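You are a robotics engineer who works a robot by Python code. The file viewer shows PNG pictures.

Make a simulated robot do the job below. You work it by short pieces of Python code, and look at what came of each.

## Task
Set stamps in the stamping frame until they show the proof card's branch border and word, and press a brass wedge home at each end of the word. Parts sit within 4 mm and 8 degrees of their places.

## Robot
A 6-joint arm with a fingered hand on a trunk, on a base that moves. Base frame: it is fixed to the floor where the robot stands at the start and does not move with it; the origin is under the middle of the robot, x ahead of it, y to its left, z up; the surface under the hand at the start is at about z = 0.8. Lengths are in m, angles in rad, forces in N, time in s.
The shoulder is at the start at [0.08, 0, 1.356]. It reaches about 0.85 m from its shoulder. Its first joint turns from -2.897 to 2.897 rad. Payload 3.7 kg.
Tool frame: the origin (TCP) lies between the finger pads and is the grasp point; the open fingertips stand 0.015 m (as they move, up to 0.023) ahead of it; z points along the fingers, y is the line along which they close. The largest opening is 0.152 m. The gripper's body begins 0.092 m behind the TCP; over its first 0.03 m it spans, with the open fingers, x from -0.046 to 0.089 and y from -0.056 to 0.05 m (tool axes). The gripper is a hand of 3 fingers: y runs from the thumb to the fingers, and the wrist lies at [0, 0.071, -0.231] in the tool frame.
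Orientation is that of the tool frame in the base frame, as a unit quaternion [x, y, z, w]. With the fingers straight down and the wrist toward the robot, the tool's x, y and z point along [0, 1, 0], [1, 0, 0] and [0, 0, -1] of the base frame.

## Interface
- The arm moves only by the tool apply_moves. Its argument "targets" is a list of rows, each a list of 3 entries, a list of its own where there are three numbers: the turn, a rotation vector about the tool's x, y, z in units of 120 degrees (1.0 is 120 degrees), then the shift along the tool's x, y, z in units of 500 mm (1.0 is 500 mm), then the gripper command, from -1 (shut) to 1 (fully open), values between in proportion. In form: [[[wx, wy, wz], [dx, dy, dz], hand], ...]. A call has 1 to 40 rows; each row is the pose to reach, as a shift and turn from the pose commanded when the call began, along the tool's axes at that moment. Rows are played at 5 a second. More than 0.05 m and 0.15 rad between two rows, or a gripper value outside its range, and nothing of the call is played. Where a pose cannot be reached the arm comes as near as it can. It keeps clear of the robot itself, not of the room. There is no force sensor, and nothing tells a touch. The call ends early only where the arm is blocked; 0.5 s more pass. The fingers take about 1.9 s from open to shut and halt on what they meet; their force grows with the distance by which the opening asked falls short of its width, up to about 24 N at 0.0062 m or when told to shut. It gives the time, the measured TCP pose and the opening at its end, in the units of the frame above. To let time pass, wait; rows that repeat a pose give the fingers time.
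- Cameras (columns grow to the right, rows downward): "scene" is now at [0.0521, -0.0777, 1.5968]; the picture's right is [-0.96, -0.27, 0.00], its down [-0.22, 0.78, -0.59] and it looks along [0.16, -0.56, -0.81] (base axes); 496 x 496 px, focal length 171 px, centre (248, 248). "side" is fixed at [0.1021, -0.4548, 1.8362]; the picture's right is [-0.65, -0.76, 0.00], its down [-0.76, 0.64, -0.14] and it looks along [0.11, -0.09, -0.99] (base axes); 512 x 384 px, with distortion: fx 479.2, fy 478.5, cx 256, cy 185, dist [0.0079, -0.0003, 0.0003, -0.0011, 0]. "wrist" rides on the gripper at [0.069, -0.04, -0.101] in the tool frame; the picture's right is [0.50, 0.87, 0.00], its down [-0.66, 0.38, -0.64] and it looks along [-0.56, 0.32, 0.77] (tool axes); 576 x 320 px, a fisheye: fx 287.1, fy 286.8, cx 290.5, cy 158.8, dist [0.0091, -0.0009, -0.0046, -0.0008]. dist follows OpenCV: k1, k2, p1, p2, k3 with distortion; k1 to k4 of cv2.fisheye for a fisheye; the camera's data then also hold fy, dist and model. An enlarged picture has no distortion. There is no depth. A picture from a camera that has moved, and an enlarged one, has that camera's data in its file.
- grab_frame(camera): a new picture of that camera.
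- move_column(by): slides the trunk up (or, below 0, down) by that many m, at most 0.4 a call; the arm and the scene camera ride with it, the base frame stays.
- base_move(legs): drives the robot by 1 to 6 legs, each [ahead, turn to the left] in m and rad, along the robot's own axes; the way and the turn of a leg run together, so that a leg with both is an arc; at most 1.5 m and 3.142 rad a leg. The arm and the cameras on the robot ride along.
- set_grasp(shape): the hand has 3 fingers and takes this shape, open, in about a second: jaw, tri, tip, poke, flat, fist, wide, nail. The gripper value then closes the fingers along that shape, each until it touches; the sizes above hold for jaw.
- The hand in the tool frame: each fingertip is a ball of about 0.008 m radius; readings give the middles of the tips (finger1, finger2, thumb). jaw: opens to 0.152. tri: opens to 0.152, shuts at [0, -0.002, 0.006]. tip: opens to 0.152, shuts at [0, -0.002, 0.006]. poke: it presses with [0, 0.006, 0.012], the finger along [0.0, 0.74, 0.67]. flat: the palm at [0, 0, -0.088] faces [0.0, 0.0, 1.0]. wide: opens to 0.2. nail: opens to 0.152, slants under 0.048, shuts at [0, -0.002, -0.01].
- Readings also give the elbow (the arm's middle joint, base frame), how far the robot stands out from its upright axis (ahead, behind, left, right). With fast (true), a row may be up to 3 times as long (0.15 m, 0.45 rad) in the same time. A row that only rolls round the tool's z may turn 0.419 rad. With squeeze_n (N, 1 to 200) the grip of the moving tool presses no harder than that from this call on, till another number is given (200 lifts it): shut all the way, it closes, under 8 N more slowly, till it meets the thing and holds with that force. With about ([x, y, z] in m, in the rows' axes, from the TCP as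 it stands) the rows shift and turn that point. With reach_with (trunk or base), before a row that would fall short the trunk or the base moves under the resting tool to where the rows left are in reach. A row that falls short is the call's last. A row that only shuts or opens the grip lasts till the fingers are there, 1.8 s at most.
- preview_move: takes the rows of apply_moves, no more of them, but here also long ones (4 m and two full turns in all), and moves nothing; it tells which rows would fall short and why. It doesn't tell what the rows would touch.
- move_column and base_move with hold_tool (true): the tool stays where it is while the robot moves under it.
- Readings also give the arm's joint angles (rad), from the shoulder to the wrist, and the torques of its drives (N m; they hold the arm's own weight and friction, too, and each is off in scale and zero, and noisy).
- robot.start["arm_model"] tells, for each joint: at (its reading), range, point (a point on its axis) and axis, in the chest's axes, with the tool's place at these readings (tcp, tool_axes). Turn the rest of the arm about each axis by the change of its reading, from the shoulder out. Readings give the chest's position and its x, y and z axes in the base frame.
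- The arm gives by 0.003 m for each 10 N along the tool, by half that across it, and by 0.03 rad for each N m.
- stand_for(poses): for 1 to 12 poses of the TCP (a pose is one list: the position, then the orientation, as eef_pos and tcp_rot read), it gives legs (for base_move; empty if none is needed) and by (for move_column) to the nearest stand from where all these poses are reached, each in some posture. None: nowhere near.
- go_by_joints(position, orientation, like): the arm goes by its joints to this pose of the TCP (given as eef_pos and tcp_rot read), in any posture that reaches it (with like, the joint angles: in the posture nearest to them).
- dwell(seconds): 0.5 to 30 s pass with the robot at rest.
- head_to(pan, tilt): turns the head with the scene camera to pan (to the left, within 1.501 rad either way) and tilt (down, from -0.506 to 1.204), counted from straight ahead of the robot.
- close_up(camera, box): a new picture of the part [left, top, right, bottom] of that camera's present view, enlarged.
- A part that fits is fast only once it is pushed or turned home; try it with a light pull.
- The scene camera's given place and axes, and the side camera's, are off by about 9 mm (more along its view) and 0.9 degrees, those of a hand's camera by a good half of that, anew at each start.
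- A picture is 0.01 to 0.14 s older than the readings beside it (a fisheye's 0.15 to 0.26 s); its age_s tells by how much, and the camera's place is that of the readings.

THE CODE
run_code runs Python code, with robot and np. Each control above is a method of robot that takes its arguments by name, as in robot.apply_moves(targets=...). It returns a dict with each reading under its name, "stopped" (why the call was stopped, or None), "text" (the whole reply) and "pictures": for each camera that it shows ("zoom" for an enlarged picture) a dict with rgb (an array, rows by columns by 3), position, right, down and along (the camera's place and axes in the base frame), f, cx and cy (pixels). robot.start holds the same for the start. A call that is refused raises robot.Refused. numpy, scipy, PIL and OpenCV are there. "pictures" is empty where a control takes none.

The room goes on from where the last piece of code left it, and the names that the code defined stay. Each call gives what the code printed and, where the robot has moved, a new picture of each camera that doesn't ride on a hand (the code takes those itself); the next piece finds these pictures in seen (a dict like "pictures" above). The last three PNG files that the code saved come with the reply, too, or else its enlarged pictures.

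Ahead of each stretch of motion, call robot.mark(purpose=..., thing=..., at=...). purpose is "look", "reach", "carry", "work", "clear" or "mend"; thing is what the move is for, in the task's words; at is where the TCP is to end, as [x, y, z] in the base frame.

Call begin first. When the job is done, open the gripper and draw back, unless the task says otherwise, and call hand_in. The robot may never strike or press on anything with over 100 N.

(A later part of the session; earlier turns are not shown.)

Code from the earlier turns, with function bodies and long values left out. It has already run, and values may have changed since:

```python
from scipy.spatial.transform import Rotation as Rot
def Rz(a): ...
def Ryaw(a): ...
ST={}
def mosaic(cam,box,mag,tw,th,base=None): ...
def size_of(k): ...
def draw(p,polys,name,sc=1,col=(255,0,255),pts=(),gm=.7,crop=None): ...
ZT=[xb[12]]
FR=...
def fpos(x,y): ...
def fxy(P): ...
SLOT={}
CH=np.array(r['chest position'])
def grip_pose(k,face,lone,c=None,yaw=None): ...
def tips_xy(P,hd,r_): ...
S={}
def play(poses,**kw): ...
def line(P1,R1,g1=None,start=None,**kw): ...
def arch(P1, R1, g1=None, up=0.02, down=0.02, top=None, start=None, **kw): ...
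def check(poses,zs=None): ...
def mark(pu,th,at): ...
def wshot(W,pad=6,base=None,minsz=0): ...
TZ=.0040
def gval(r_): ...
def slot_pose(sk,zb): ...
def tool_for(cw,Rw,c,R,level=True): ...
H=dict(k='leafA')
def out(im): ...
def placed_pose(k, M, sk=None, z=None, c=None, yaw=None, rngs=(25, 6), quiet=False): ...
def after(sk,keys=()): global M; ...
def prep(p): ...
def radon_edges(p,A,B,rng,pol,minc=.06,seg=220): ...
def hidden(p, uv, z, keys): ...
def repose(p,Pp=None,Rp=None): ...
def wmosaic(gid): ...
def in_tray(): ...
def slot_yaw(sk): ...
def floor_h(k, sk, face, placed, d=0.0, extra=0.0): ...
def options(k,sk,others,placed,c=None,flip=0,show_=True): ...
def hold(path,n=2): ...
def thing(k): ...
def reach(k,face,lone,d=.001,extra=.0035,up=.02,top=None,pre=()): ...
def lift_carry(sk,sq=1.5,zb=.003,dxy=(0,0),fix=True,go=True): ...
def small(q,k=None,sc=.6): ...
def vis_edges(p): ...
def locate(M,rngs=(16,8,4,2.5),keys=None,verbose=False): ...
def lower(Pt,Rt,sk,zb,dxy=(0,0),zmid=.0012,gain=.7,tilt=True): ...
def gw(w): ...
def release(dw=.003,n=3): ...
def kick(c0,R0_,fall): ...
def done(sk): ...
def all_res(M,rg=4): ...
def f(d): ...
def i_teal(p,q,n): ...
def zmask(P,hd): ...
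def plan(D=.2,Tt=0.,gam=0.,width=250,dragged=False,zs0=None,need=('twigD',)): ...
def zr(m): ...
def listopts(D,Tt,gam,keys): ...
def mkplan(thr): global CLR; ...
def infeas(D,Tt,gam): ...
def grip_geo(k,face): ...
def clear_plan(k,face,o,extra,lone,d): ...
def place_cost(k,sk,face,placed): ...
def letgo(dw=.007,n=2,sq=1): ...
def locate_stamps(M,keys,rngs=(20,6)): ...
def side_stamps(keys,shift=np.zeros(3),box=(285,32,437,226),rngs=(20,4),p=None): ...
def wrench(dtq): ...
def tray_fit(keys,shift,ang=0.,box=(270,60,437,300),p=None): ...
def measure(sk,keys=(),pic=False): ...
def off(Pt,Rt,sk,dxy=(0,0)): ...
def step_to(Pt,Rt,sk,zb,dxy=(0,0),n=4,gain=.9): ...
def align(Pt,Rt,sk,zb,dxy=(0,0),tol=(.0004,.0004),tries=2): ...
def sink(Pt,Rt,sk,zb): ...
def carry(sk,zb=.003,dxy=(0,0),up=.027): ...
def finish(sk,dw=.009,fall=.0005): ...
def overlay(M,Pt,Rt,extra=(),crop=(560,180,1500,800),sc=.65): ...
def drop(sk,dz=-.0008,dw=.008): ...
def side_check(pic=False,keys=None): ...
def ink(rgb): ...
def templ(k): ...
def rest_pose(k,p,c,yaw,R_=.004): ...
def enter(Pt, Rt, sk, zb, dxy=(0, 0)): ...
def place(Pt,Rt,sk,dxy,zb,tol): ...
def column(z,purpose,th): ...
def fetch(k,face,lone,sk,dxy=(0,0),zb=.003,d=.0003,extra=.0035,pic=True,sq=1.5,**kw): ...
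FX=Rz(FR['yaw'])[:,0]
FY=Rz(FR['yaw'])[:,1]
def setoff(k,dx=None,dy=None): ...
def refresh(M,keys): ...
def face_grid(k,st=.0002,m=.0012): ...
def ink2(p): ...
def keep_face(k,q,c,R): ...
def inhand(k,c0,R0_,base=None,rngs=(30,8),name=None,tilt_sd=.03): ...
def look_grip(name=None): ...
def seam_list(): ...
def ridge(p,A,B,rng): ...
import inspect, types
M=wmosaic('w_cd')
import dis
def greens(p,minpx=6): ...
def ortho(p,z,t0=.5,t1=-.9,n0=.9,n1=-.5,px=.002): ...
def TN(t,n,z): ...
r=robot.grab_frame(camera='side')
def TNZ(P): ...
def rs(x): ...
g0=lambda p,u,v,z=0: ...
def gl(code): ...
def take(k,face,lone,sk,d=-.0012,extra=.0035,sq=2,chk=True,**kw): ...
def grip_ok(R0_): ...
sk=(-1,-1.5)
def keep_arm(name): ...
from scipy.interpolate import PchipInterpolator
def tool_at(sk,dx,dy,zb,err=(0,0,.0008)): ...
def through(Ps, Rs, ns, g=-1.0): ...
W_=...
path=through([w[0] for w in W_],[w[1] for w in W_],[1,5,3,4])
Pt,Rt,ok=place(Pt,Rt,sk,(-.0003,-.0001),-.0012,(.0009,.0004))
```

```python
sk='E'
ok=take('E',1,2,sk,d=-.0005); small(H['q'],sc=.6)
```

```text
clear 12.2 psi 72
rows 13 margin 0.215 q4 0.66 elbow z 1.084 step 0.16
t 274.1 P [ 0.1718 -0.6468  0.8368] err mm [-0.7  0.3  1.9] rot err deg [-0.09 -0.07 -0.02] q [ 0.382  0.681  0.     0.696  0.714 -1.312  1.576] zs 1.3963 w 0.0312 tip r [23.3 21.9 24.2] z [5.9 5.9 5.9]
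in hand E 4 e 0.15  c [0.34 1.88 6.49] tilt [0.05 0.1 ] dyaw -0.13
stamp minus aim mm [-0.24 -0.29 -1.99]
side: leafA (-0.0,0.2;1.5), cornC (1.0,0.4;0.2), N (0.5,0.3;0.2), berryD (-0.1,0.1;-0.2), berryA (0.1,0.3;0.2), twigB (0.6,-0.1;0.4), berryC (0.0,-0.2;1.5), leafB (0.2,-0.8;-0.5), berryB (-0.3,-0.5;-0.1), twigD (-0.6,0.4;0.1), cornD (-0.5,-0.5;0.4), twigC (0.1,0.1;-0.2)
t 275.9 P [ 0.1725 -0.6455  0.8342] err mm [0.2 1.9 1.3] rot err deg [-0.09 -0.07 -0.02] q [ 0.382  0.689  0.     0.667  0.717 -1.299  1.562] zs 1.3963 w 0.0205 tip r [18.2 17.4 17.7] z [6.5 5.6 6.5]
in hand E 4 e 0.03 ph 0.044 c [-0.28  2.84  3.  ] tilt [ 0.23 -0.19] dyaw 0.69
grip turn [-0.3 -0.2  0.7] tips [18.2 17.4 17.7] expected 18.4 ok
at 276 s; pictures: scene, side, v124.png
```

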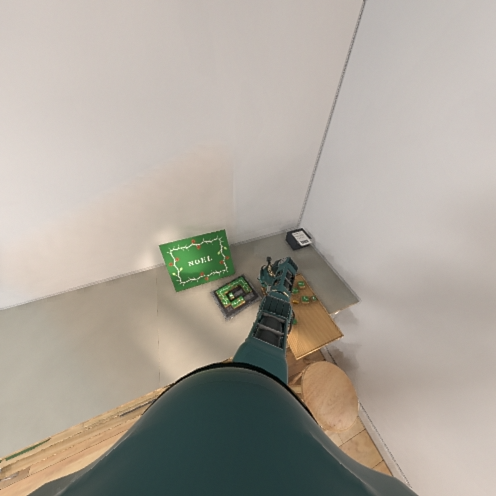

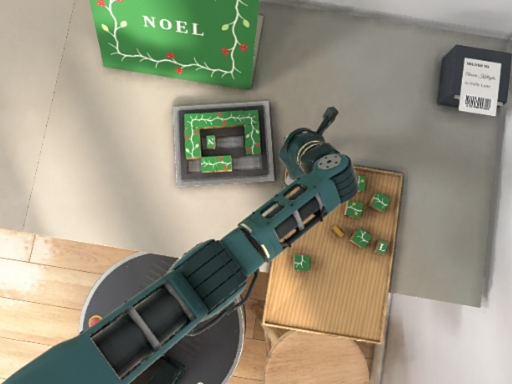

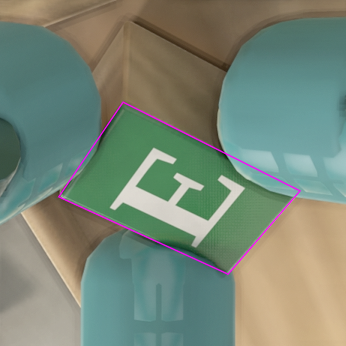

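```python
keep_arm('s4')
carry(sk,.003,(.002,0)); Pt,Rt=measure(sk,pic=True)
```

```text
rows 12 margin 0.515 q4 0.74 elbow z 1.085 step 0.21
t 278.4 P [ 0.3151 -0.5641  0.8524] err mm [0.5 1.6 0.7] rot err deg [-0.05  0.1   0.07] q [ 0.005  0.325  0.     1.382  0.41  -1.134  2.475] zs 1.3963 w 0.0204 tip r [18.2 17.4 16.9] z [6.5 5.6 6.7]
in hand E 4 e 0.17 ph 0.112 c [-0.03  2.95  2.67] tilt [ 0.02 -0.28] dyaw -0.21
locate 42 of 46 rms 0.79 sd mm [0.04 0.05 0.06]
bottom off slot mm [ 1.03 -1.52] top off [ 1.02 -1.38] over wall 4.29 yaw off 0.19 | tool-cmd mm [-0.28  1.74  0.25] [ 0.03  0.11 -0.02]
at 278 s; pictures: scene, side, v126.png
```

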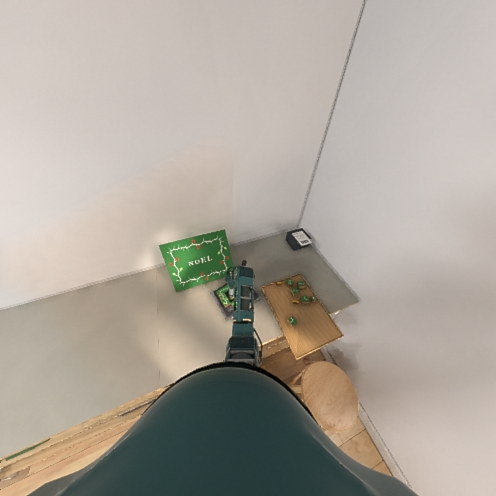

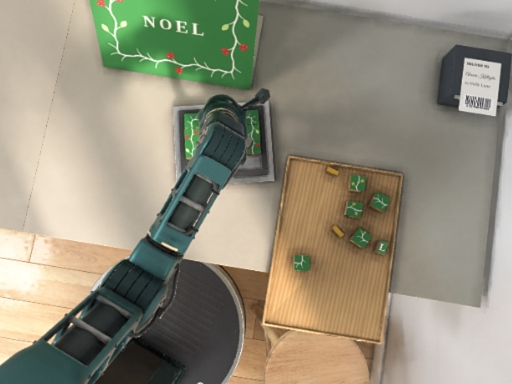

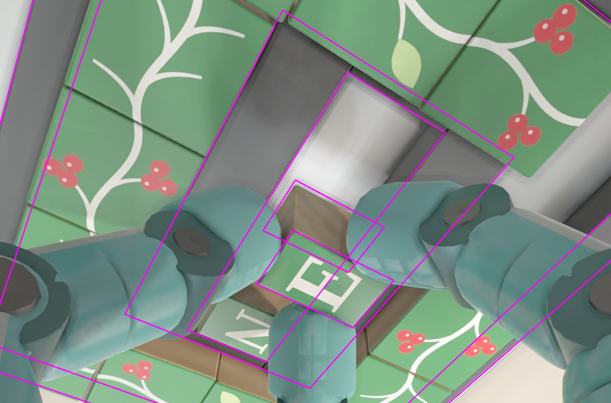

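```python
Pt,Rt,ok=place(Pt,Rt,sk,(.0022,0),-.0018,(.001,.00038)); print(ok); small(H['q'],sc=.6)
```

```text
t 279.3 P [ 0.3145 -0.567   0.851 ] err mm [-0.6  0.6  1.9] rot err deg [-0.05  0.1   0.07] q [ 0.005  0.332  0.     1.358  0.414 -1.121  2.468] zs 1.3963 w 0.0204 tip r [18.2 17.4 16.9] z [6.5 5.6 6.7]
in hand E 4 e 0.19 ph 0.125 c [0.01 2.93 2.64] tilt [-0.07 -0.19] dyaw -0.02
locate 39 of 43 rms 0.7 sd mm [0.05 0.05 0.06]
bottom off slot mm [2.74 0.58] top off [2.71 0.68] over wall 1.49 yaw off 0.21 | tool-cmd mm [-0.16  1.06  0.01] [ 0.04  0.05 -0.02]
t 280.6 P [ 0.3144 -0.567   0.851 ] err mm [-0.6 -0.2  1.7] rot err deg [-0.05  0.1   0.07] q [ 0.005  0.332  0.     1.36   0.414 -1.121  2.468] zs 1.3963 w 0.0202 tip r [18.2 17.4 16.9] z [6.5 5.6 6.7]
in hand E 4 e 0.15 ph 0.135 c [-0.23  3.04  3.02] tilt [ 0.23 -0.24] dyaw -0.05
locate 40 of 44 rms 0.7 sd mm [0.04 0.05 0.06]
bottom off slot mm [2.33 0.41] top off [2.41 0.52] over wall 1.24 yaw off 0.26 | tool-cmd mm [-0.02  0.35 -0.06] [ 0.02  0.05 -0.01]
False
at 281 s; pictures: scene, side, v129.png
```

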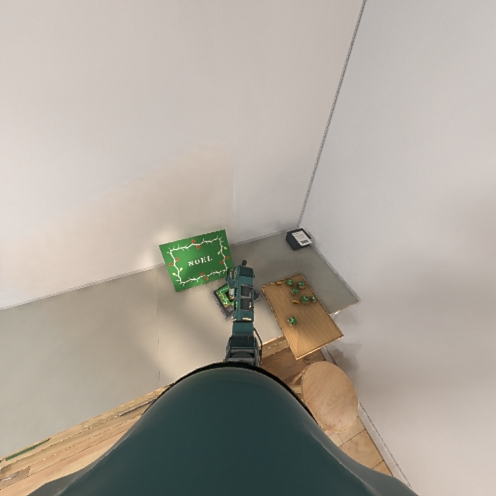

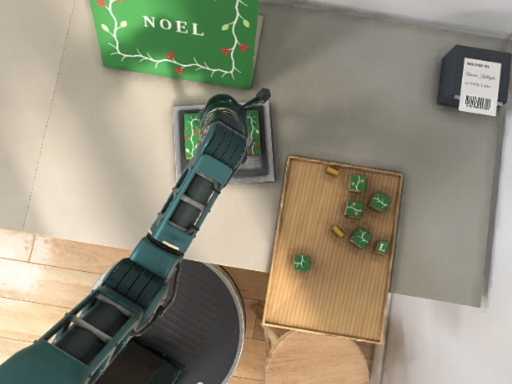

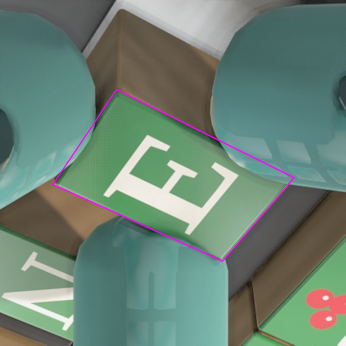

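```python
c0_=H['c'].copy(); Pt,Rt=enter(Pt,Rt,sk,-.0018,(.0022,.0002)); print('slip',(H['c']-c0_)*1000); small(H['q'],sc=.6)
```

```text
t 282.3 P [ 0.3139 -0.5664  0.8474] err mm [-1.   0.2  1.1] rot err deg [-0.05  0.1   0.07] q [ 0.005  0.332  0.     1.351  0.415 -1.114  2.464] zs 1.3963 w 0.0198 tip r [18.2 17.4 16.9] z [6.5 5.6 6.7]
in hand E 4 e 0.13 ph 0.140 c [-0.18  3.    2.99] tilt [ 0.62 -0.08] dyaw 0.06
locate 41 of 44 rms 0.69 sd mm [0.04 0.05 0.05]
bottom off slot mm [2.2  0.45] top off [2.43 0.5 ] over wall -1.07 yaw off 0.21 | tool-cmd mm [0.05 0.18 0.63] [0.01 0.05 0.  ]
slip [ 0.0541 -0.0329 -0.0374]
at 282 s; pictures: scene, side, v131.png
```

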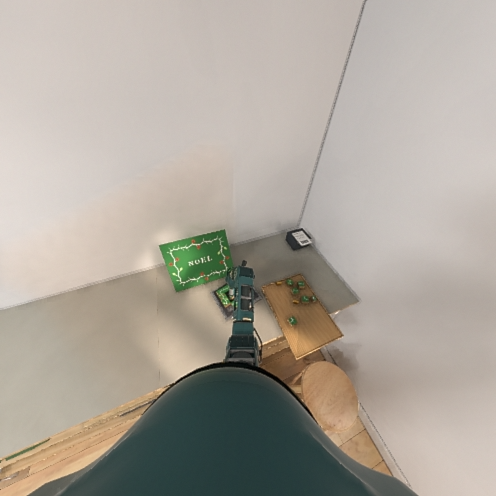

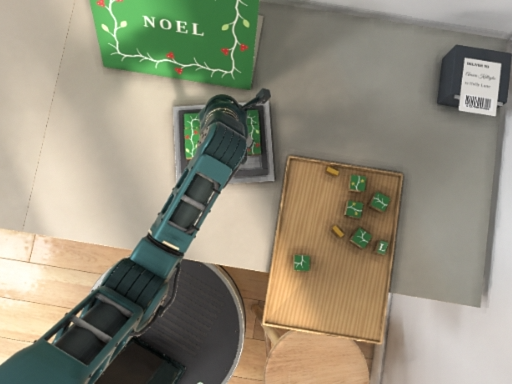

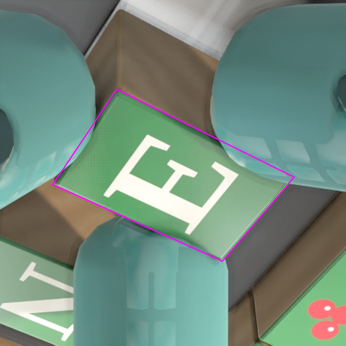

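```python
drop(sk,dz=-.0008,dw=.006); done(sk); setoff('E',.0022,0)
```

```text
t 284.0 P [ 0.315  -0.5675  0.8473] err mm [ 0.1 -0.9  1.8] rot err deg [-0.05  0.1   0.07] q [ 0.005  0.332  0.     1.346  0.417 -1.108  2.463] zs 1.3963 w 0.0258 tip r [21.6 22.1 21.2] z [6.3 5.8 5.8]
in hand E 4 e 0.26 ph 0.115 c [-0.39  3.29 12.25] tilt [-0.2  -0.07] dyaw 0.13
moved in frame axes mm [-0.21 -0.28 -9.26]
at 284 s; pictures: scene, side, v132.png
```

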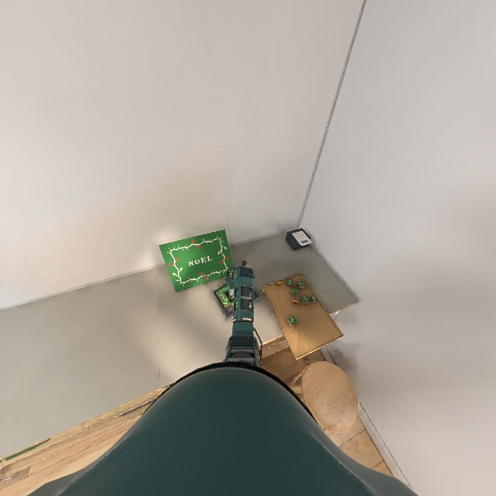

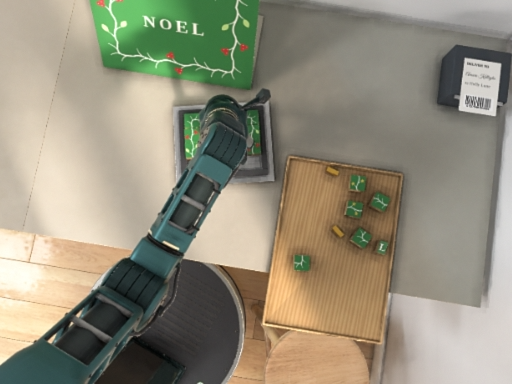

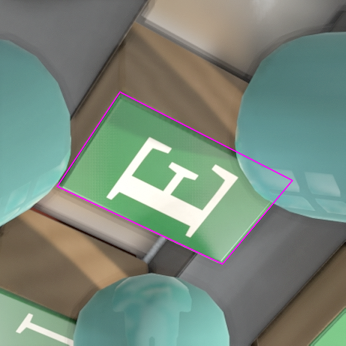

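```python
def hover(k,face,lone,d,extra,zs=None,shift=(0,0,0),h=.016,up=.02):
    P_,hd_,r_=grip_pose(k,face,lone); Rn=Ryaw(hd_); Pg=P_+[0,0,TZ-d]; dz=0 if zs is None else CH[2]-zs
    H.clear(); H.update(k=None,next=k,face=face,lone=lone,d=d,r=r_+extra,Pg=Pg,hd=hd_)
    Ph=Pg+shift+np.array([0,0,h+dz]); path=arch(Ph,Rn,g1=gval(r_+extra),up=up,down=.012 if dz<.03 else .001,top=max(ZT[0]+.055,Ph[2]+.002),v1=.004,acc=.010)
    assert check(path); mark('reach',thing(k),Pg); play(hold(path,3 if zs is None else 1))
    if zs is not None: column(zs,'reach',thing(k)); mark('reach',thing(k),Pg)
    c,R_,q=inhand(k,Rn.T@(ST[k]['c']-S['Pc']),Rn.T@Rz(ST[k]['yaw']),tilt_sd=.01)
    H.update(c=c,R=R_,q=q); e=S['Pc']+Rn@c-ST[k]['c']; print('stamp minus stored mm',(e*1000).round(2)); return e
print(TZ)
sk='L'; u_=ST['L']['c']-ST['cornA']['c']; P_,hd_,r_=grip_pose('L',1,2); tp=np.array(tips_xy(P_,hd_,r_)); print(tp, ST['L']['c'],ST['cornA']['c'])
i_=np.argmin(np.linalg.norm(tp[:,:2]-ST['cornA']['c'][:2],axis=1)); shL=np.r_[P_[:2]-tp[i_,:2],0]; shL*=.0012/np.linalg.norm(shL); print(shL)
e=hover('L',1,2,-.0008,.0035,zs=1.262,shift=shL)
q=H['q']; MH=wshot(np.array([ST['L']['c']+[x,y,z] for x in(-.05,.05) for y in (-.05,.05) for z in (0,-.02)]),6) if False else None
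r=robot.close_up(camera='wrist',box=[200,30,380,210])['pictures']['zoom']; out(draw(r,[],None,1.3))
```

```text
0.004
[[-0.0887 -0.6664  0.8304]
 [-0.0561 -0.647   0.8304]
 [-0.0556 -0.6849  0.8304]] [-0.0677 -0.6646  0.8304] [-0.0252 -0.6446  0.8304]
[-0.0006 -0.001   0.    ]
rows 15 margin 0.386 q4 1.14 elbow z 1.085 step 0.11
t 287.4 P [-0.0683 -0.6677  0.9861] err mm [-0.9 -0.6  0.6] rot err deg [0.11 0.03 0.16] q [ 0.798  0.752  0.     1.127  0.569 -1.471  2.213] zs 1.3963 w 0.0291 tip r [22.9 22.1 23.2] z [5.6 5.8 6.1]
t 289.5 P [-0.0682 -0.6664  0.8522] err mm [-0.8  0.7  0.6] rot err deg [-0.03  0.11  0.16] q [ 0.798  0.749  0.     1.129  0.569 -1.468  2.211] zs 1.2624 w 0.0291 tip r [22.9 22.1 23.2] z [5.6 5.8 6.1]
in hand L 4 e 0.26  c [-2.14  1.56 21.12] tilt [0.01 0.01] dyaw 0.03
stamp minus stored mm [ 1.33 -0.08  0.08]
Traceback (most recent call last):
  File "code136", line 14, in <module>
    r=robot.close_up(camera='wrist',box=[200,30,380,210])['pictures']['zoom']; out(draw(r,[],None,1.3))
                                                                                   ~~~~^^^^^^^^^^^^^^^
  File "code34", line 7, in cal
    def cal(p): return cadj(p,CAL[p['cam']]+gd(p['cam'],GP.get(p.get('gid'),np.zeros(6))))
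                                  ~^^^^^^^
KeyError: 'cam'
at 290 s; pictures: scene, side, 1364_zoom.png, 1365_zoom.png
```

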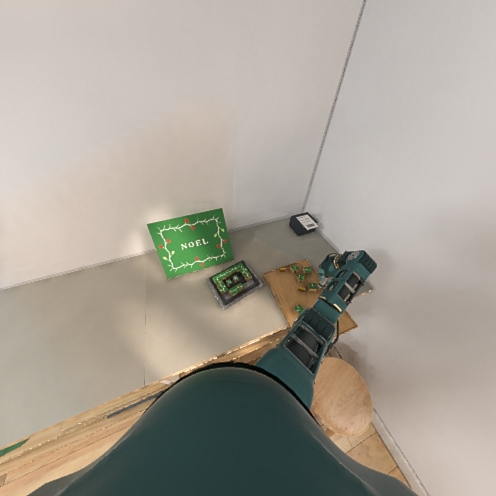

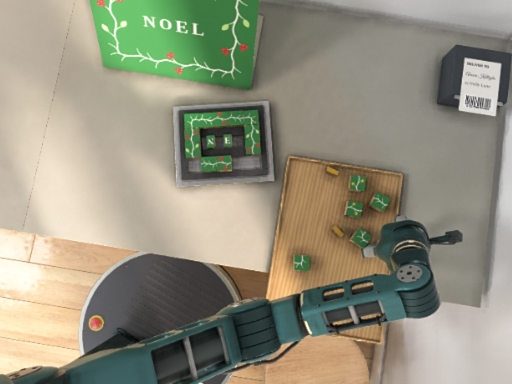

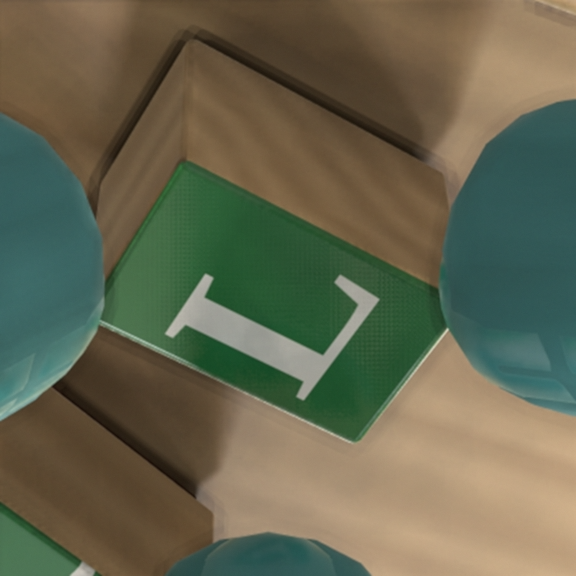

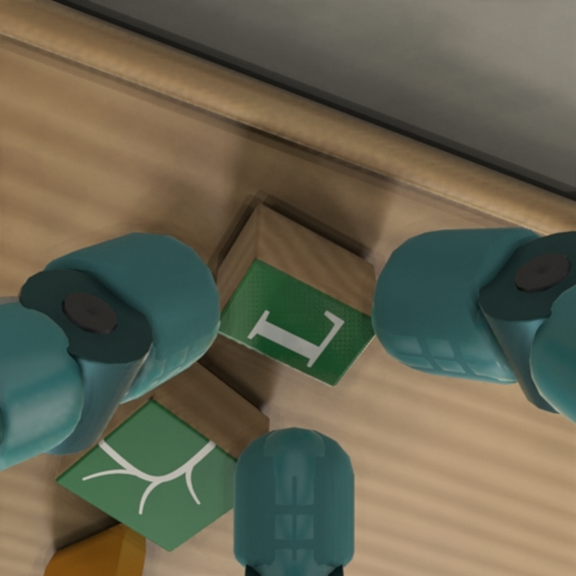

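```python
def descend_grip(sk,e,shift=(0,0,0),sq=2):
    k=H['next']; ST[k]['c']=ST[k]['c']+e; H['Pg']=H['Pg']+e; Pb=H['Pg']+shift
    mark('reach',thing(k),Pb); play(hold(line(Pb,S['Rc'],v=.006,v0=.003,v1=.002,acc=.002),2))
    c,R_,q=inhand(k,S['Rc'].T@(ST[k]['c']-S['Pc']),H['R'],tilt_sd=.01); H.update(c=c,R=R_,q=q)
    H['err']=S['Pc']+S['Rc']@c-ST[k]['c']; print('stamp minus aim mm',(H['err']*1000).round(2)); keep_face(k,c,R_,q) if KF==4 else keep_face()
    return R_.copy()
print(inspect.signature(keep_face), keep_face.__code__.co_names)
print([ (i.opname,i.argval) for i in dis.get_instructions(look_grip)][-60:])
print([ (i.opname[:9],i.argval) for i in dis.get_instructions(lift_carry)][:130])
```

```text
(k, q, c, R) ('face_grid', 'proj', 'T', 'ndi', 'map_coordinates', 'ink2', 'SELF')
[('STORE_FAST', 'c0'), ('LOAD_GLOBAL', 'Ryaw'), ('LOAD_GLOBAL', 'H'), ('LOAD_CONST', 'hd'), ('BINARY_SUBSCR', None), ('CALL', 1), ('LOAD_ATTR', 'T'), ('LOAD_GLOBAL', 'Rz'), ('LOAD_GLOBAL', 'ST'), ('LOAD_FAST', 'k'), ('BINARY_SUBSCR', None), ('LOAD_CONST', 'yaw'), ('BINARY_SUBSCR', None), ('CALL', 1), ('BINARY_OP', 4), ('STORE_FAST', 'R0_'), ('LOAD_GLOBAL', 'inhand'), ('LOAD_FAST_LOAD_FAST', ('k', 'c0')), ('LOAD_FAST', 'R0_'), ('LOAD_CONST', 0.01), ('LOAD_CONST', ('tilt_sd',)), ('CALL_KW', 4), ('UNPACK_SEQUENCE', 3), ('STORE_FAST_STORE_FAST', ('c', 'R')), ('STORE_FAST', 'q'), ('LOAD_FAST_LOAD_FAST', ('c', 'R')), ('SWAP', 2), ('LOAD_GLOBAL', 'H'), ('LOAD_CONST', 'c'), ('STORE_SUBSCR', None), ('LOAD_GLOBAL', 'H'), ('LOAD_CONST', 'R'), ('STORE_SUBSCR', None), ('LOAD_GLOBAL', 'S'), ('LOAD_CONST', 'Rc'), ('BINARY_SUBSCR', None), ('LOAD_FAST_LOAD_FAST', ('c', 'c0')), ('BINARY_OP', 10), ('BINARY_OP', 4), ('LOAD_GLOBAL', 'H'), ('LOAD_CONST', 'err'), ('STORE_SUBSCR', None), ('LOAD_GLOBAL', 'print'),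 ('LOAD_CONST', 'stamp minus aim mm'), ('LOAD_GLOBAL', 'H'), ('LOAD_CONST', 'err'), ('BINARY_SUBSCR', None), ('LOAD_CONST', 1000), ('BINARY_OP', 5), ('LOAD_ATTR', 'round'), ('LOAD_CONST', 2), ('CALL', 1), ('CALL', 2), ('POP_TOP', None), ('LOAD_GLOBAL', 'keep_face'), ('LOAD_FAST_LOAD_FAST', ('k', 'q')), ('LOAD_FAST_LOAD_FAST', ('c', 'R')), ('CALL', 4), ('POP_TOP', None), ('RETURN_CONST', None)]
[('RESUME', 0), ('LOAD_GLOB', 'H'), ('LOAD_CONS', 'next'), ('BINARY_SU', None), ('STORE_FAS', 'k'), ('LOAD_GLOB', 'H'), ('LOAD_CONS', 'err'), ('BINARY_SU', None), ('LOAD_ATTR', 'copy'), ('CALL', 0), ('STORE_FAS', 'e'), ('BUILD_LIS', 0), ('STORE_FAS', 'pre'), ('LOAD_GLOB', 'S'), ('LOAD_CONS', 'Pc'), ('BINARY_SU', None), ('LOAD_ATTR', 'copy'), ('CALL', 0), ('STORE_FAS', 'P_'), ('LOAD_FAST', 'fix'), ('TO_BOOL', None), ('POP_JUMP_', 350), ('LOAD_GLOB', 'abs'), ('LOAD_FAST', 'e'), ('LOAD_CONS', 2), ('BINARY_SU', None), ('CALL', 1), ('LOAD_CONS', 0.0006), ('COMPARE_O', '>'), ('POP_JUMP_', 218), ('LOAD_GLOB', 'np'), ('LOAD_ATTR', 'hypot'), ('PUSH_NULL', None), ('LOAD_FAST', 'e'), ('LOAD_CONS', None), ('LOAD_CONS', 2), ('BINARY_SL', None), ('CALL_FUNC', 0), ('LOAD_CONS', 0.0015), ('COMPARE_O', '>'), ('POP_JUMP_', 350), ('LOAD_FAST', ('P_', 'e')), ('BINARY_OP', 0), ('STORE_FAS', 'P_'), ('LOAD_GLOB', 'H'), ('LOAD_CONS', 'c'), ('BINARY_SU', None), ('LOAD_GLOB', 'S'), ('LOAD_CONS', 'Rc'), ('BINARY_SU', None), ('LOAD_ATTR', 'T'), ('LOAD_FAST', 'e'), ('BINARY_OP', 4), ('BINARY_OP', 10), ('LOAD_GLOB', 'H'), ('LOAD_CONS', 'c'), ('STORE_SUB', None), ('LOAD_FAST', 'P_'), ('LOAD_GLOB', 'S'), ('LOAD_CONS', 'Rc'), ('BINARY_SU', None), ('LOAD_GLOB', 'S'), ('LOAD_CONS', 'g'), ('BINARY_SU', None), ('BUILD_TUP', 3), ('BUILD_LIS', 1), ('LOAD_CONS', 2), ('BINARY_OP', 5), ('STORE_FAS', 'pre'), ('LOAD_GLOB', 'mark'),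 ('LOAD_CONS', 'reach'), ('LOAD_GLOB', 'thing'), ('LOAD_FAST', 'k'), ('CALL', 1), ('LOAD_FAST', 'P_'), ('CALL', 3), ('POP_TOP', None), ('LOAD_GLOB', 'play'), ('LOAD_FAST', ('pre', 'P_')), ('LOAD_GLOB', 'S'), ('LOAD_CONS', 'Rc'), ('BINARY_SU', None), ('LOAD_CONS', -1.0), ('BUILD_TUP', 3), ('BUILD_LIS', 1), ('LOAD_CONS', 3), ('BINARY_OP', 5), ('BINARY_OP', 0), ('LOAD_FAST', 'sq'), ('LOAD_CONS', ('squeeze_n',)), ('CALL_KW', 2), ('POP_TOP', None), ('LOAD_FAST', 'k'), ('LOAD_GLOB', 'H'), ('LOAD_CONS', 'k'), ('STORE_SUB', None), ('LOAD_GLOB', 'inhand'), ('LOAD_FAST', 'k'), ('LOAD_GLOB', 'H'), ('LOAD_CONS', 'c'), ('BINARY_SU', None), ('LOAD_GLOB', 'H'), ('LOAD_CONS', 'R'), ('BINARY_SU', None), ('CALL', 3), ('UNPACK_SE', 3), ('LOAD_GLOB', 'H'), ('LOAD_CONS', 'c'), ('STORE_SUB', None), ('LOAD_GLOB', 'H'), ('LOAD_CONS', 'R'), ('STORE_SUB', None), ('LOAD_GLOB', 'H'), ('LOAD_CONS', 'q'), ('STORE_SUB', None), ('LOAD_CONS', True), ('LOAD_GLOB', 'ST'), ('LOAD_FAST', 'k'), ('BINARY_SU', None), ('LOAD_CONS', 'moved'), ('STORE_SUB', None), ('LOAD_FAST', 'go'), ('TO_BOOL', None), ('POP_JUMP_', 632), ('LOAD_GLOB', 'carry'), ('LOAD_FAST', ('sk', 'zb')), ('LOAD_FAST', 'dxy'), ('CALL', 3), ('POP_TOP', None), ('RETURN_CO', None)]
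at 290 s; pictures: none, as the robot has not moved
```

```python
def descend(e,shift=(0,0,0)):
    k=H['next']; ST[k]['c']=ST[k]['c']+e; H['Pg']=H['Pg']+e; Pb=H['Pg']+shift
    mark('reach',thing(k),Pb); play(hold(line(Pb,S['Rc'],v=.006,v0=.003,v1=.002,acc=.002),3))
    c,R_,q=inhand(k,S['Rc'].T@(ST[k]['c']-S['Pc']),H['R'],tilt_sd=.01); H.update(c=c,R=R_,q=q); keep_face(k,q,c,R_)
    H['err']=S['Pc']+S['Rc']@c-ST[k]['c']; print('stamp minus aim mm',(H['err']*1000).round(2))
def shut(sk,sq=2,fix=False):
    R0_=H['R'].copy(); lift_carry(sk,sq,go=False,fix=fix); return grip_ok(R0_)
descend(e,shL); side_check()
if abs(H['err'][2])<.001 and np.abs(H['err']).max()<.002: ok=shut(sk)
small(H['q'],sc=.6)
```

```text
t 291.0 P [-0.0669 -0.6674  0.8347] err mm [-0.8 -0.2 -0.5] rot err deg [0.08 0.14 0.27] q [ 0.794  0.738  0.     1.086  0.572 -1.421  2.185] zs 1.2624 w 0.0291 tip r [22.9 22.1 23.2] z [5.6 5.8 6.1]
in hand L 4 e 0.21  c [-0.52  2.68  4.18] tilt [0.19 0.09] dyaw 0.10
stamp minus aim mm [-0.63  0.06  0.62]
side: leafA (-0.0,0.2;1.5), cornC (1.0,0.4;0.2), N (0.5,0.3;0.2), berryD (-0.1,0.1;-0.2), berryA (0.1,0.3;0.2), twigB (0.6,-0.1;0.4), berryC (0.0,-0.2;1.5), leafB (0.2,-0.8;-0.5), berryB (-0.3,-0.5;-0.1), twigD (-0.6,0.4;0.1), cornD (-0.5,-0.5;0.4), twigC (0.1,0.1;-0.1), E (2.3,0.3;-0.1)
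t 292.4 P [-0.067  -0.6674  0.8346] err mm [-0.9 -0.2 -0.6] rot err deg [0.08 0.14 0.27] q [ 0.794  0.738  0.     1.086  0.572 -1.421  2.185] zs 1.2624 w 0.0193 tip r [18.1 16.  17.5] z [5.7 5.2 5.5]
in hand L 3 e 0.09 ph 0.026 c [-0.03  3.37  3.91] tilt [-0.37  0.78] dyaw -0.49
grip turn [ 0.7  0.6 -0.5] tips [18.1 16.  17.5] expected 18.4 ok
at 292 s; pictures: scene, side, v133.png
```

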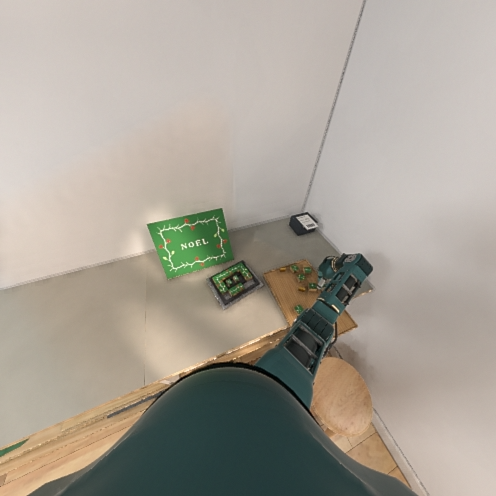

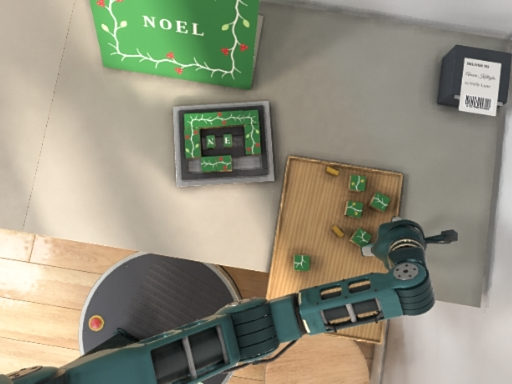

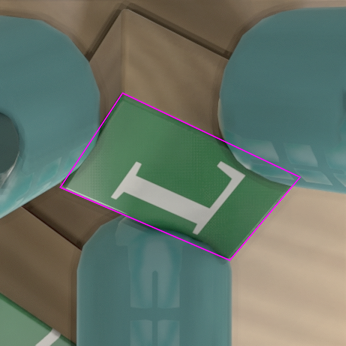

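```python
keep_arm('s5')
carry(sk,.003,(.0052,0)); Pt,Rt=measure(sk,pic=True)
```

```text
rows 17 margin 0.316 q4 1.13 elbow z 0.971 step 0.13
t 295.9 P [ 0.3026 -0.5817  0.8513] err mm [-0.5  0.4 -1.3] rot err deg [ 0.1  -0.2   0.06] q [ 0.045  0.447  0.     1.691  0.387 -1.543  2.628] zs 1.2624 w 0.0197 tip r [18.1 16.  17.5] z [5.7 5.2 5.5]
in hand L 4 e 0.17 ph 0.260 c [0.36 3.19 3.64] tilt [-0.07  0.48] dyaw -0.03
locate 37 of 39 rms 0.47 sd mm [0.05 0.05 0.08]
bottom off slot mm [ 5.35 -0.33] top off [ 5.36 -0.5 ] over wall 1.35 yaw off 0.03 | tool-cmd mm [-0.41  0.58 -2.63] [ 0.12 -0.03 -0.  ]
at 296 s; pictures: scene, side, v135.png
```

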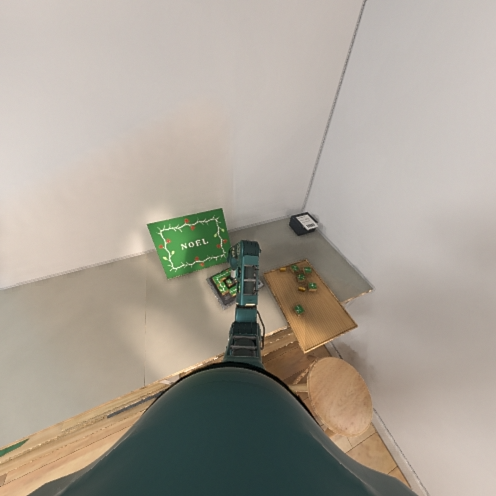

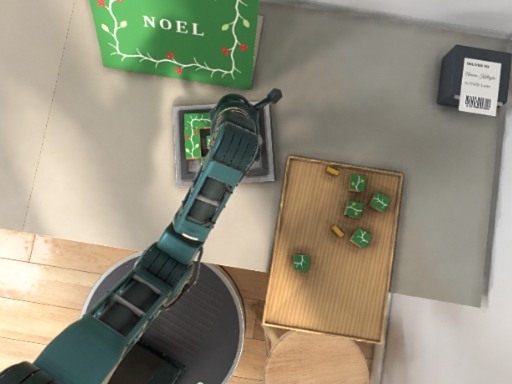

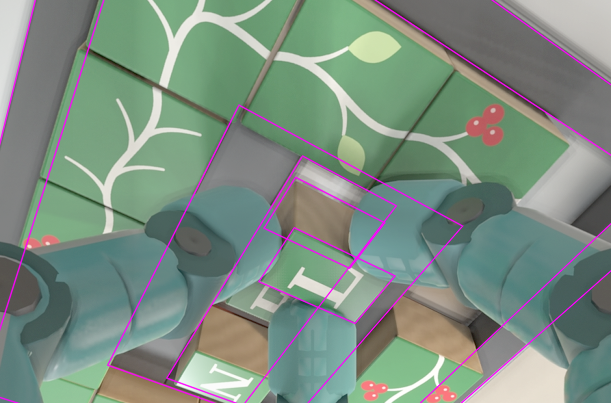

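```python
step_to(Pt,Rt,sk,.0013,(.0028,0)); Pt,Rt=measure(sk)
e_,z_,a_=off(Pt,Rt,sk,(.0028,0))
if abs(e_[1])<.00035 and abs(e_[0])<.0009: Pt,Rt=sink(Pt,Rt,sk,-.0008)
small(H['q'],sc=.6)
```

```text
t 296.8 P [ 0.3044 -0.5802  0.8514] err mm [-0.6  0.1 -1.1] rot err deg [-0.15  0.08 -0.04] q [ 0.035  0.443  0.     1.698  0.374 -1.545  2.632] zs 1.2624 w 0.0197 tip r [18.1 16.  17.5] z [5.7 5.2 5.5]
in hand L 4 e 0.14 ph 0.249 c [0.34 3.21 3.68] tilt [-0.07  0.42] dyaw -0.02
locate 38 of 41 rms 0.54 sd mm [0.05 0.05 0.07]
bottom off slot mm [ 3.26 -0.35] top off [ 3.13 -0.39] over wall 1.18 yaw off 0.01 | tool-cmd mm [-0.9   0.53 -2.71] [-0.23  0.08 -0.05]
t 298.3 P [ 0.3044 -0.5801  0.8504] err mm [-0.6  0.2 -0.2] rot err deg [-0.15  0.08  0.11] q [ 0.035  0.442  0.     1.695  0.374 -1.541  2.632] zs 1.2624 w 0.0193 tip r [18.1 16.  17.5] z [5.7 5.2 5.5]
in hand L 4 e 0.13 ph 0.245 c [0.57 3.16 3.5 ] tilt [0.14 0.63] dyaw 0.10
locate 38 of 39 rms 0.48 sd mm [0.05 0.05 0.07]
bottom off slot mm [ 3.47 -0.14] top off [ 3.43 -0.27] over wall 0.29 yaw off -0.07 | tool-cmd mm [-0.87  0.44 -1.8 ] [-0.23  0.07 -0.03]
slip in hand mm [ 0.23 -0.05 -0.18]
at 298 s; pictures: scene, side, v138.png
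```

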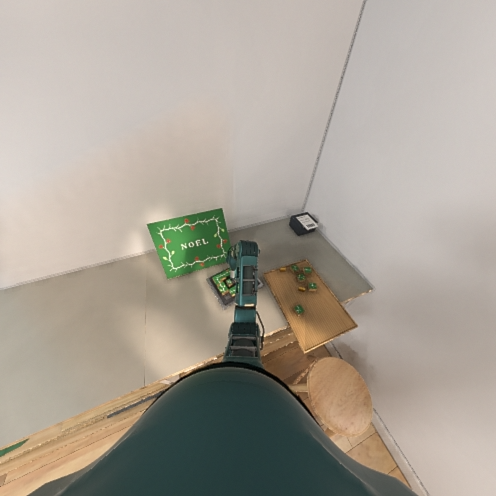

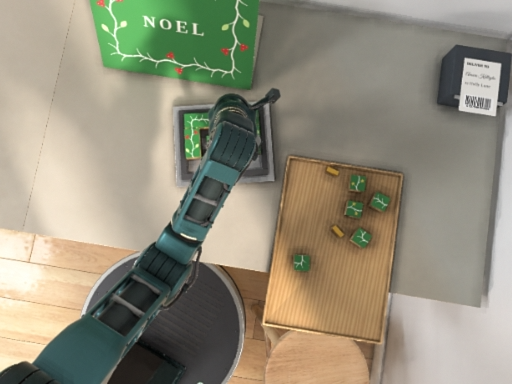

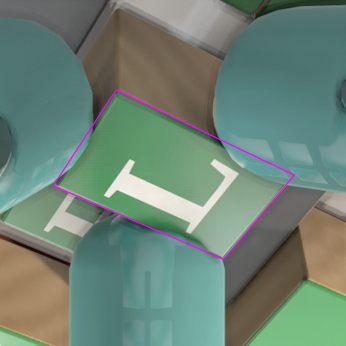

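```python
P_=S['Pc']+FY*.0003+[0,0,.0007]; c0_,R0_=H['c'].copy(),H['R'].copy(); w_=S['r']['grip_width']
mark('clear',thing('L'),P_); play([(P_,S['Rc'],-1.)]*2+[(P_,S['Rc'],gw(w_+.006))]*4,squeeze_n=1)
kick(c0_,R0_,.0114); small(H['q'],sc=.6)
```

```text
t 300.2 P [ 0.3044 -0.5801  0.8505] err mm [-0.9  0.4 -0.8] rot err deg [-0.15  0.08  0.11] q [ 0.035  0.443  0.     1.695  0.374 -1.541  2.632] zs 1.2624 w 0.0251 tip r [21.1 21.4 20.5] z [6.5 5.9 6.3]
in hand L 3 e 0.05 ph 0.062 c [ 0.23  0.16 11.06] tilt [  0.68 -10.17] dyaw -0.35
moved in frame axes mm [-0.32  2.95 -7.59]
at 300 s; pictures: scene, side, v139.png
```

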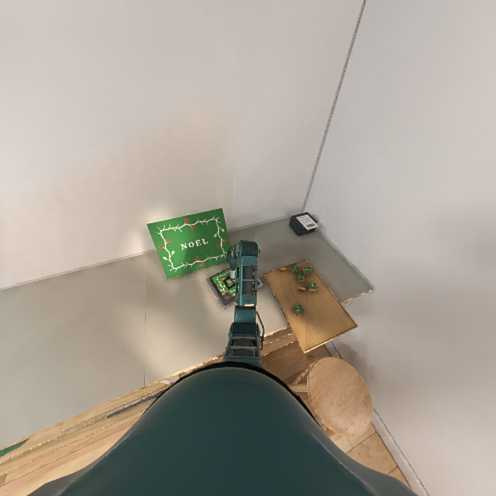

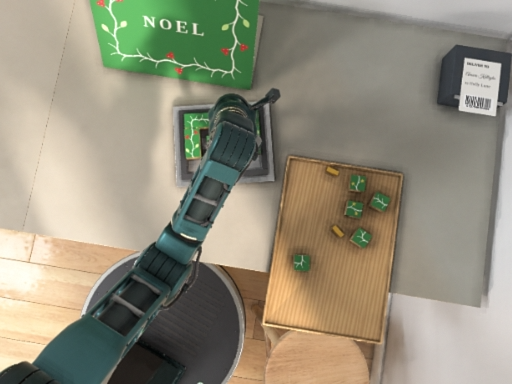

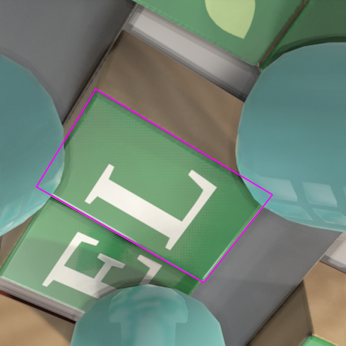

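```python
c1,R1_,q1_=inhand('L',H['c'],H['R'],tilt_sd=.3)
c1,R1_,q1_=inhand('L',c1,R1_,tilt_sd=.3)
def box3(k,c,R_,h=.0225):
    w_,l_=size_of(k); return np.array([c+R_@[sx*w_/2,sy*l_/2,-z] for z in (0,h) for sx,sy in((-1,-1),(1,-1),(1,1),(-1,1))])
Bw=np.array([Pt+Rt@x for x in box3('L',c1,R1_)]); print((np.array([[*(fxy(x)-SLOT['L']['xy']),x[2]-FR['zw']] for x in Bw])*1000).round(1))
r=robot.close_up(camera='wrist',box=[235,70,345,180])['pictures']['zoom']; r['cam']='wrist'; out(draw(r,[],None,1.6))
H['c'],H['R']=c1,R1_; small(q1_,sc=1.2)
```

```text
in hand L 3 e 0.04 ph 0.064 c [ 0.28  0.16 10.96] tilt [  0.55 -10.31] dyaw -0.07
in hand L 3 e 0.04 ph 0.062 c [ 0.28  0.16 10.95] tilt [  0.59 -10.29] dyaw 0.02
[[ -5.  -10.   17.3]
 [ 11.5  -9.9  17.1]
 [ 11.4  15.4  12.4]
 [ -5.1  15.3  12.5]
 [ -5.1 -14.2  -4.8]
 [ 11.3 -14.1  -5. ]
 [ 11.2  11.2  -9.7]
 [ -5.3  11.2  -9.6]]
at 300 s; pictures: v140.png, v141.png
```

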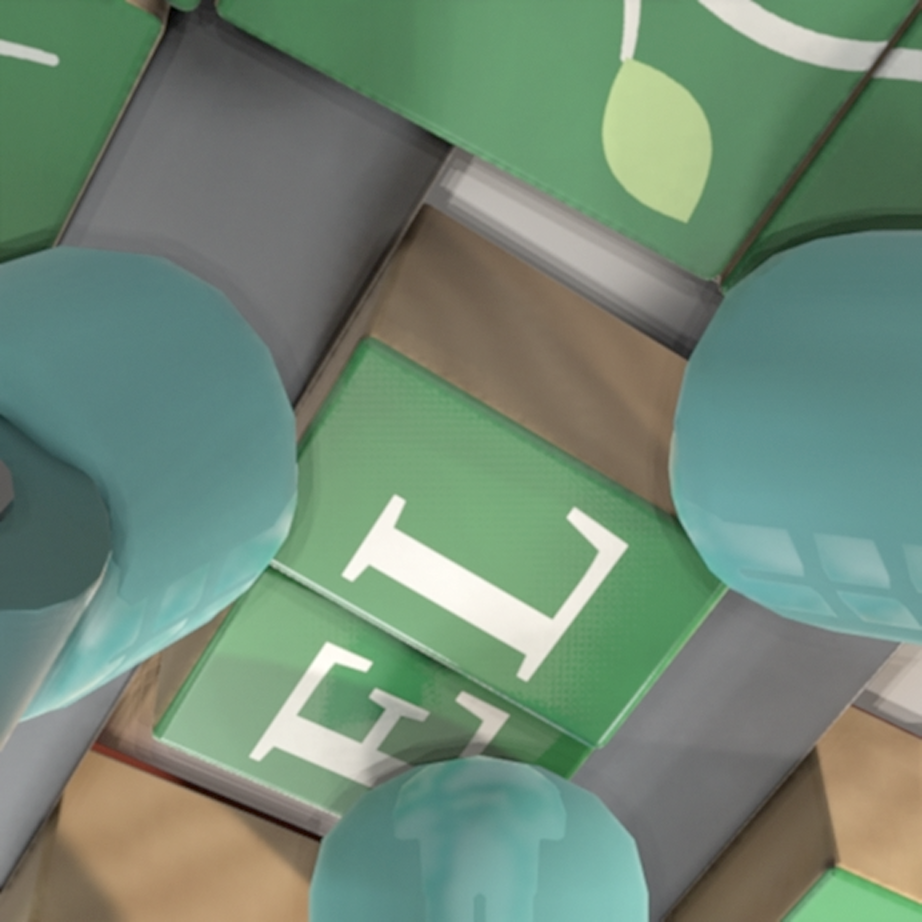

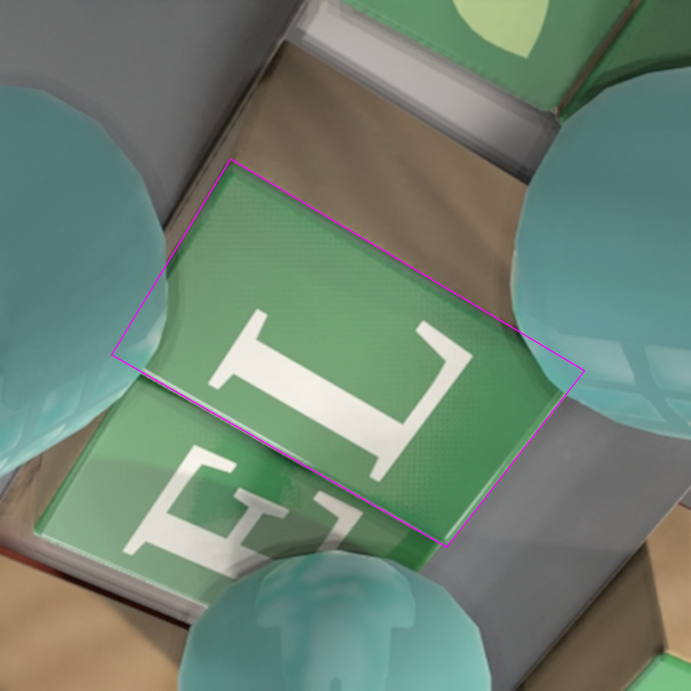

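```python
def balls():
    tp=np.array(S['r']['fingertips']); r_=np.hypot(tp[:,0],tp[:,1]).mean()+.0033
    return np.array([[.866*r_,.5*r_,.004],[-.866*r_,.5*r_,.004],[0,-r_,.004]])
bl=np.array([Pt+Rt@x for x in balls()]); print((np.array([[*fxy(x),x[2]-FR['zw']] for x in bl])*1000).round(1))
errL=Pt-S['Pc']; errL[2]=-.0026
fi=int(np.argmax([fxy(x)[0] for x in bl])); Lx=SLOT['L']['xy'][0]+.0032
def tcp_for_ball(x,y,zbot): return fpos(x,y)+[0,0,FR['zw']+zbot+.0107]-S['Rc']@balls()[fi]-errL
W_=[S['Pc']+[0,0,.009],tcp_for_ball(Lx,-.006,.020),tcp_for_ball(Lx,-.006,.0168),tcp_for_ball(Lx,-.009,.0114)]
path=through(W_,[S['Rc']]*4,[2,3,1,3],g=S['g']); assert check(path); print([np.round((x[0]-S['Pc'])*1000,1) for x in path])
tq0=np.array(S['r']['joint torques']); mark('mend','letter stamp L',W_[-1]); play(hold(path,2))
r=robot.close_up(camera='wrist',box=[235,40,385,190])['pictures']['zoom']; r['cam']='wrist'; out(draw(r,[],None,1.4))
```

```text
[[49.3 -9.4 21.9]
 [ 7.3 -9.1 21.7]
 [28.5 27.2 21.6]]
rows 9 margin 0.313 q4 1.70 elbow z 0.965 step 0.02
[array([0. , 0. , 6.1]), array([0., 0., 9.]), array([3.9, 3.8, 9. ]), array([11.1, 10.8,  9. ]), array([15. , 14.5,  8.9]), array([15. , 14.5,  5.7]), array([14.7, 14.8,  3.4]), array([13.9, 15.4,  1.5]), array([12.6, 16.3,  0.3])]
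t 302.5 P [ 0.3166 -0.5641  0.85  ] err mm [-1.3  0.1 -1.6] rot err deg [-0.25  0.02  0.11] q [-0.009  0.414  0.     1.749  0.349 -1.552  2.674] zs 1.2624 w 0.0251 tip r [21.1 21.4 20.5] z [6.5 5.9 6.3]
at 303 s; pictures: scene, side, v142.png
```

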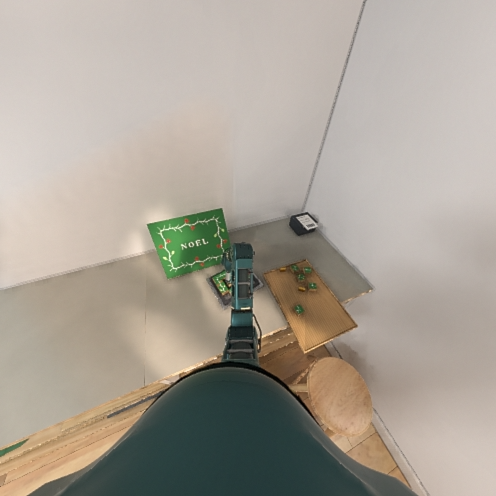

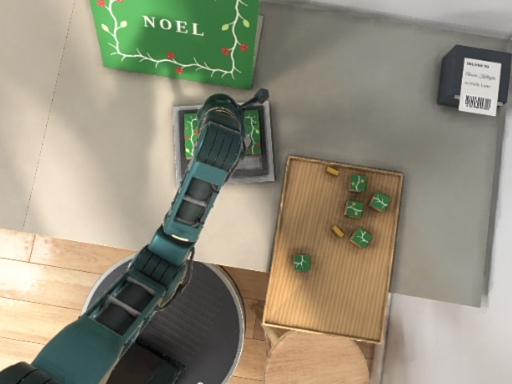

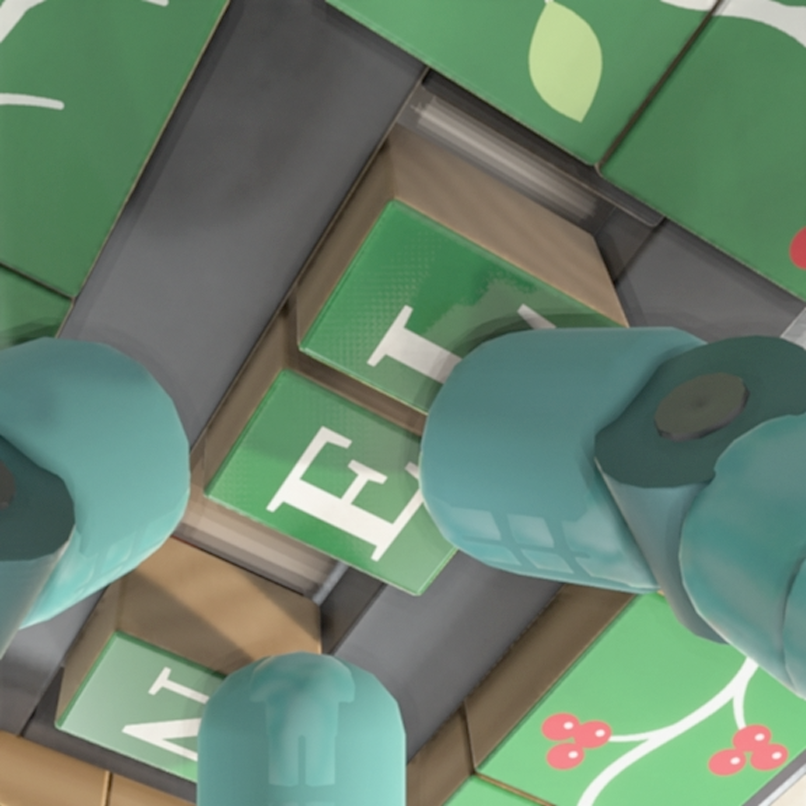

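```python
done('L'); setoff('L',.0032,0)
def rect_d(k,xy):
    w_,l_=size_of(k); v_=Rz(ST[k]['yaw']).T@(np.r_[xy[:2],0]-np.r_[ST[k]['c'][:2],0]); q_=np.abs(v_[:2])-[w_/2,l_/2]
    return np.linalg.norm(np.maximum(q_,0))+min(q_.max(),0)
def best_open(k,face,lone,others,wshift=.25):
    P_,hd_,r_=grip_pose(k,face,lone); best=[]
    for dx in np.arange(-.006,.0061,.0005):
      for dy in np.arange(-.006,.0061,.0005):
        for ex in np.arange(.002,.0101,.001):
            tp=np.array(tips_xy(P_+[dx,dy,0],hd_,r_+ex)); c1=min(rect_d(k,x) for x in tp)-.0107; c2=min(rect_d(o,x) for x in tp for o in others)-.0107
            best.append((min(c1,c2,.002)-wshift*np.hypot(dx,dy)-.02*ex,dx,dy,ex,c1,c2))
    best.sort(reverse=True); return best
oth=in_tray(); oth=[o for o in oth if o!='O']; print(oth)
for w_ in (.1,.25,.4):
    B_=best_open('twigA',2,0,['star1','star2','cornA'],w_); print(w_,(np.array(B_[0])*1000).round(1))
P_,hd_,r_=grip_pose('twigA',2,0); tp=np.array(tips_xy(P_,hd_,r_)); print([[round((rect_d(o,x)-.0107)*1000,1) for o in ('twigA','star1','star2','cornA')] for x in tp])
p=mosaic('side',[330,160,410,260],6,80,100)
polys=[]
for x in tp: polys.append(np.array([x+[.0107*np.cos(t),.0107*np.sin(t),0] for t in np.linspace(0,2*np.pi,24)]))
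out(draw(p,polys,None,1.5))
```

```text
['star1', 'twigA', 'star2', 'cornA', 'cornB', 'wedge2', 'wedge1']
0.1 [ 1.5 -4.  -1.5  3.   2.   2.1]
0.25 [ 0.9 -4.  -1.5  3.   2.   2.1]
0.4 [ 0.2 -4.  -1.5  3.   2.   2.1]
[[np.float64(0.0), np.float64(55.2), np.float64(50.2), np.float64(63.4)], [np.float64(0.0), np.float64(26.6), np.float64(0.1), np.float64(32.3)], [np.float64(0.0), np.float64(15.9), np.float64(36.5), np.float64(84.1)]]
at 303 s; pictures: v143.png
```

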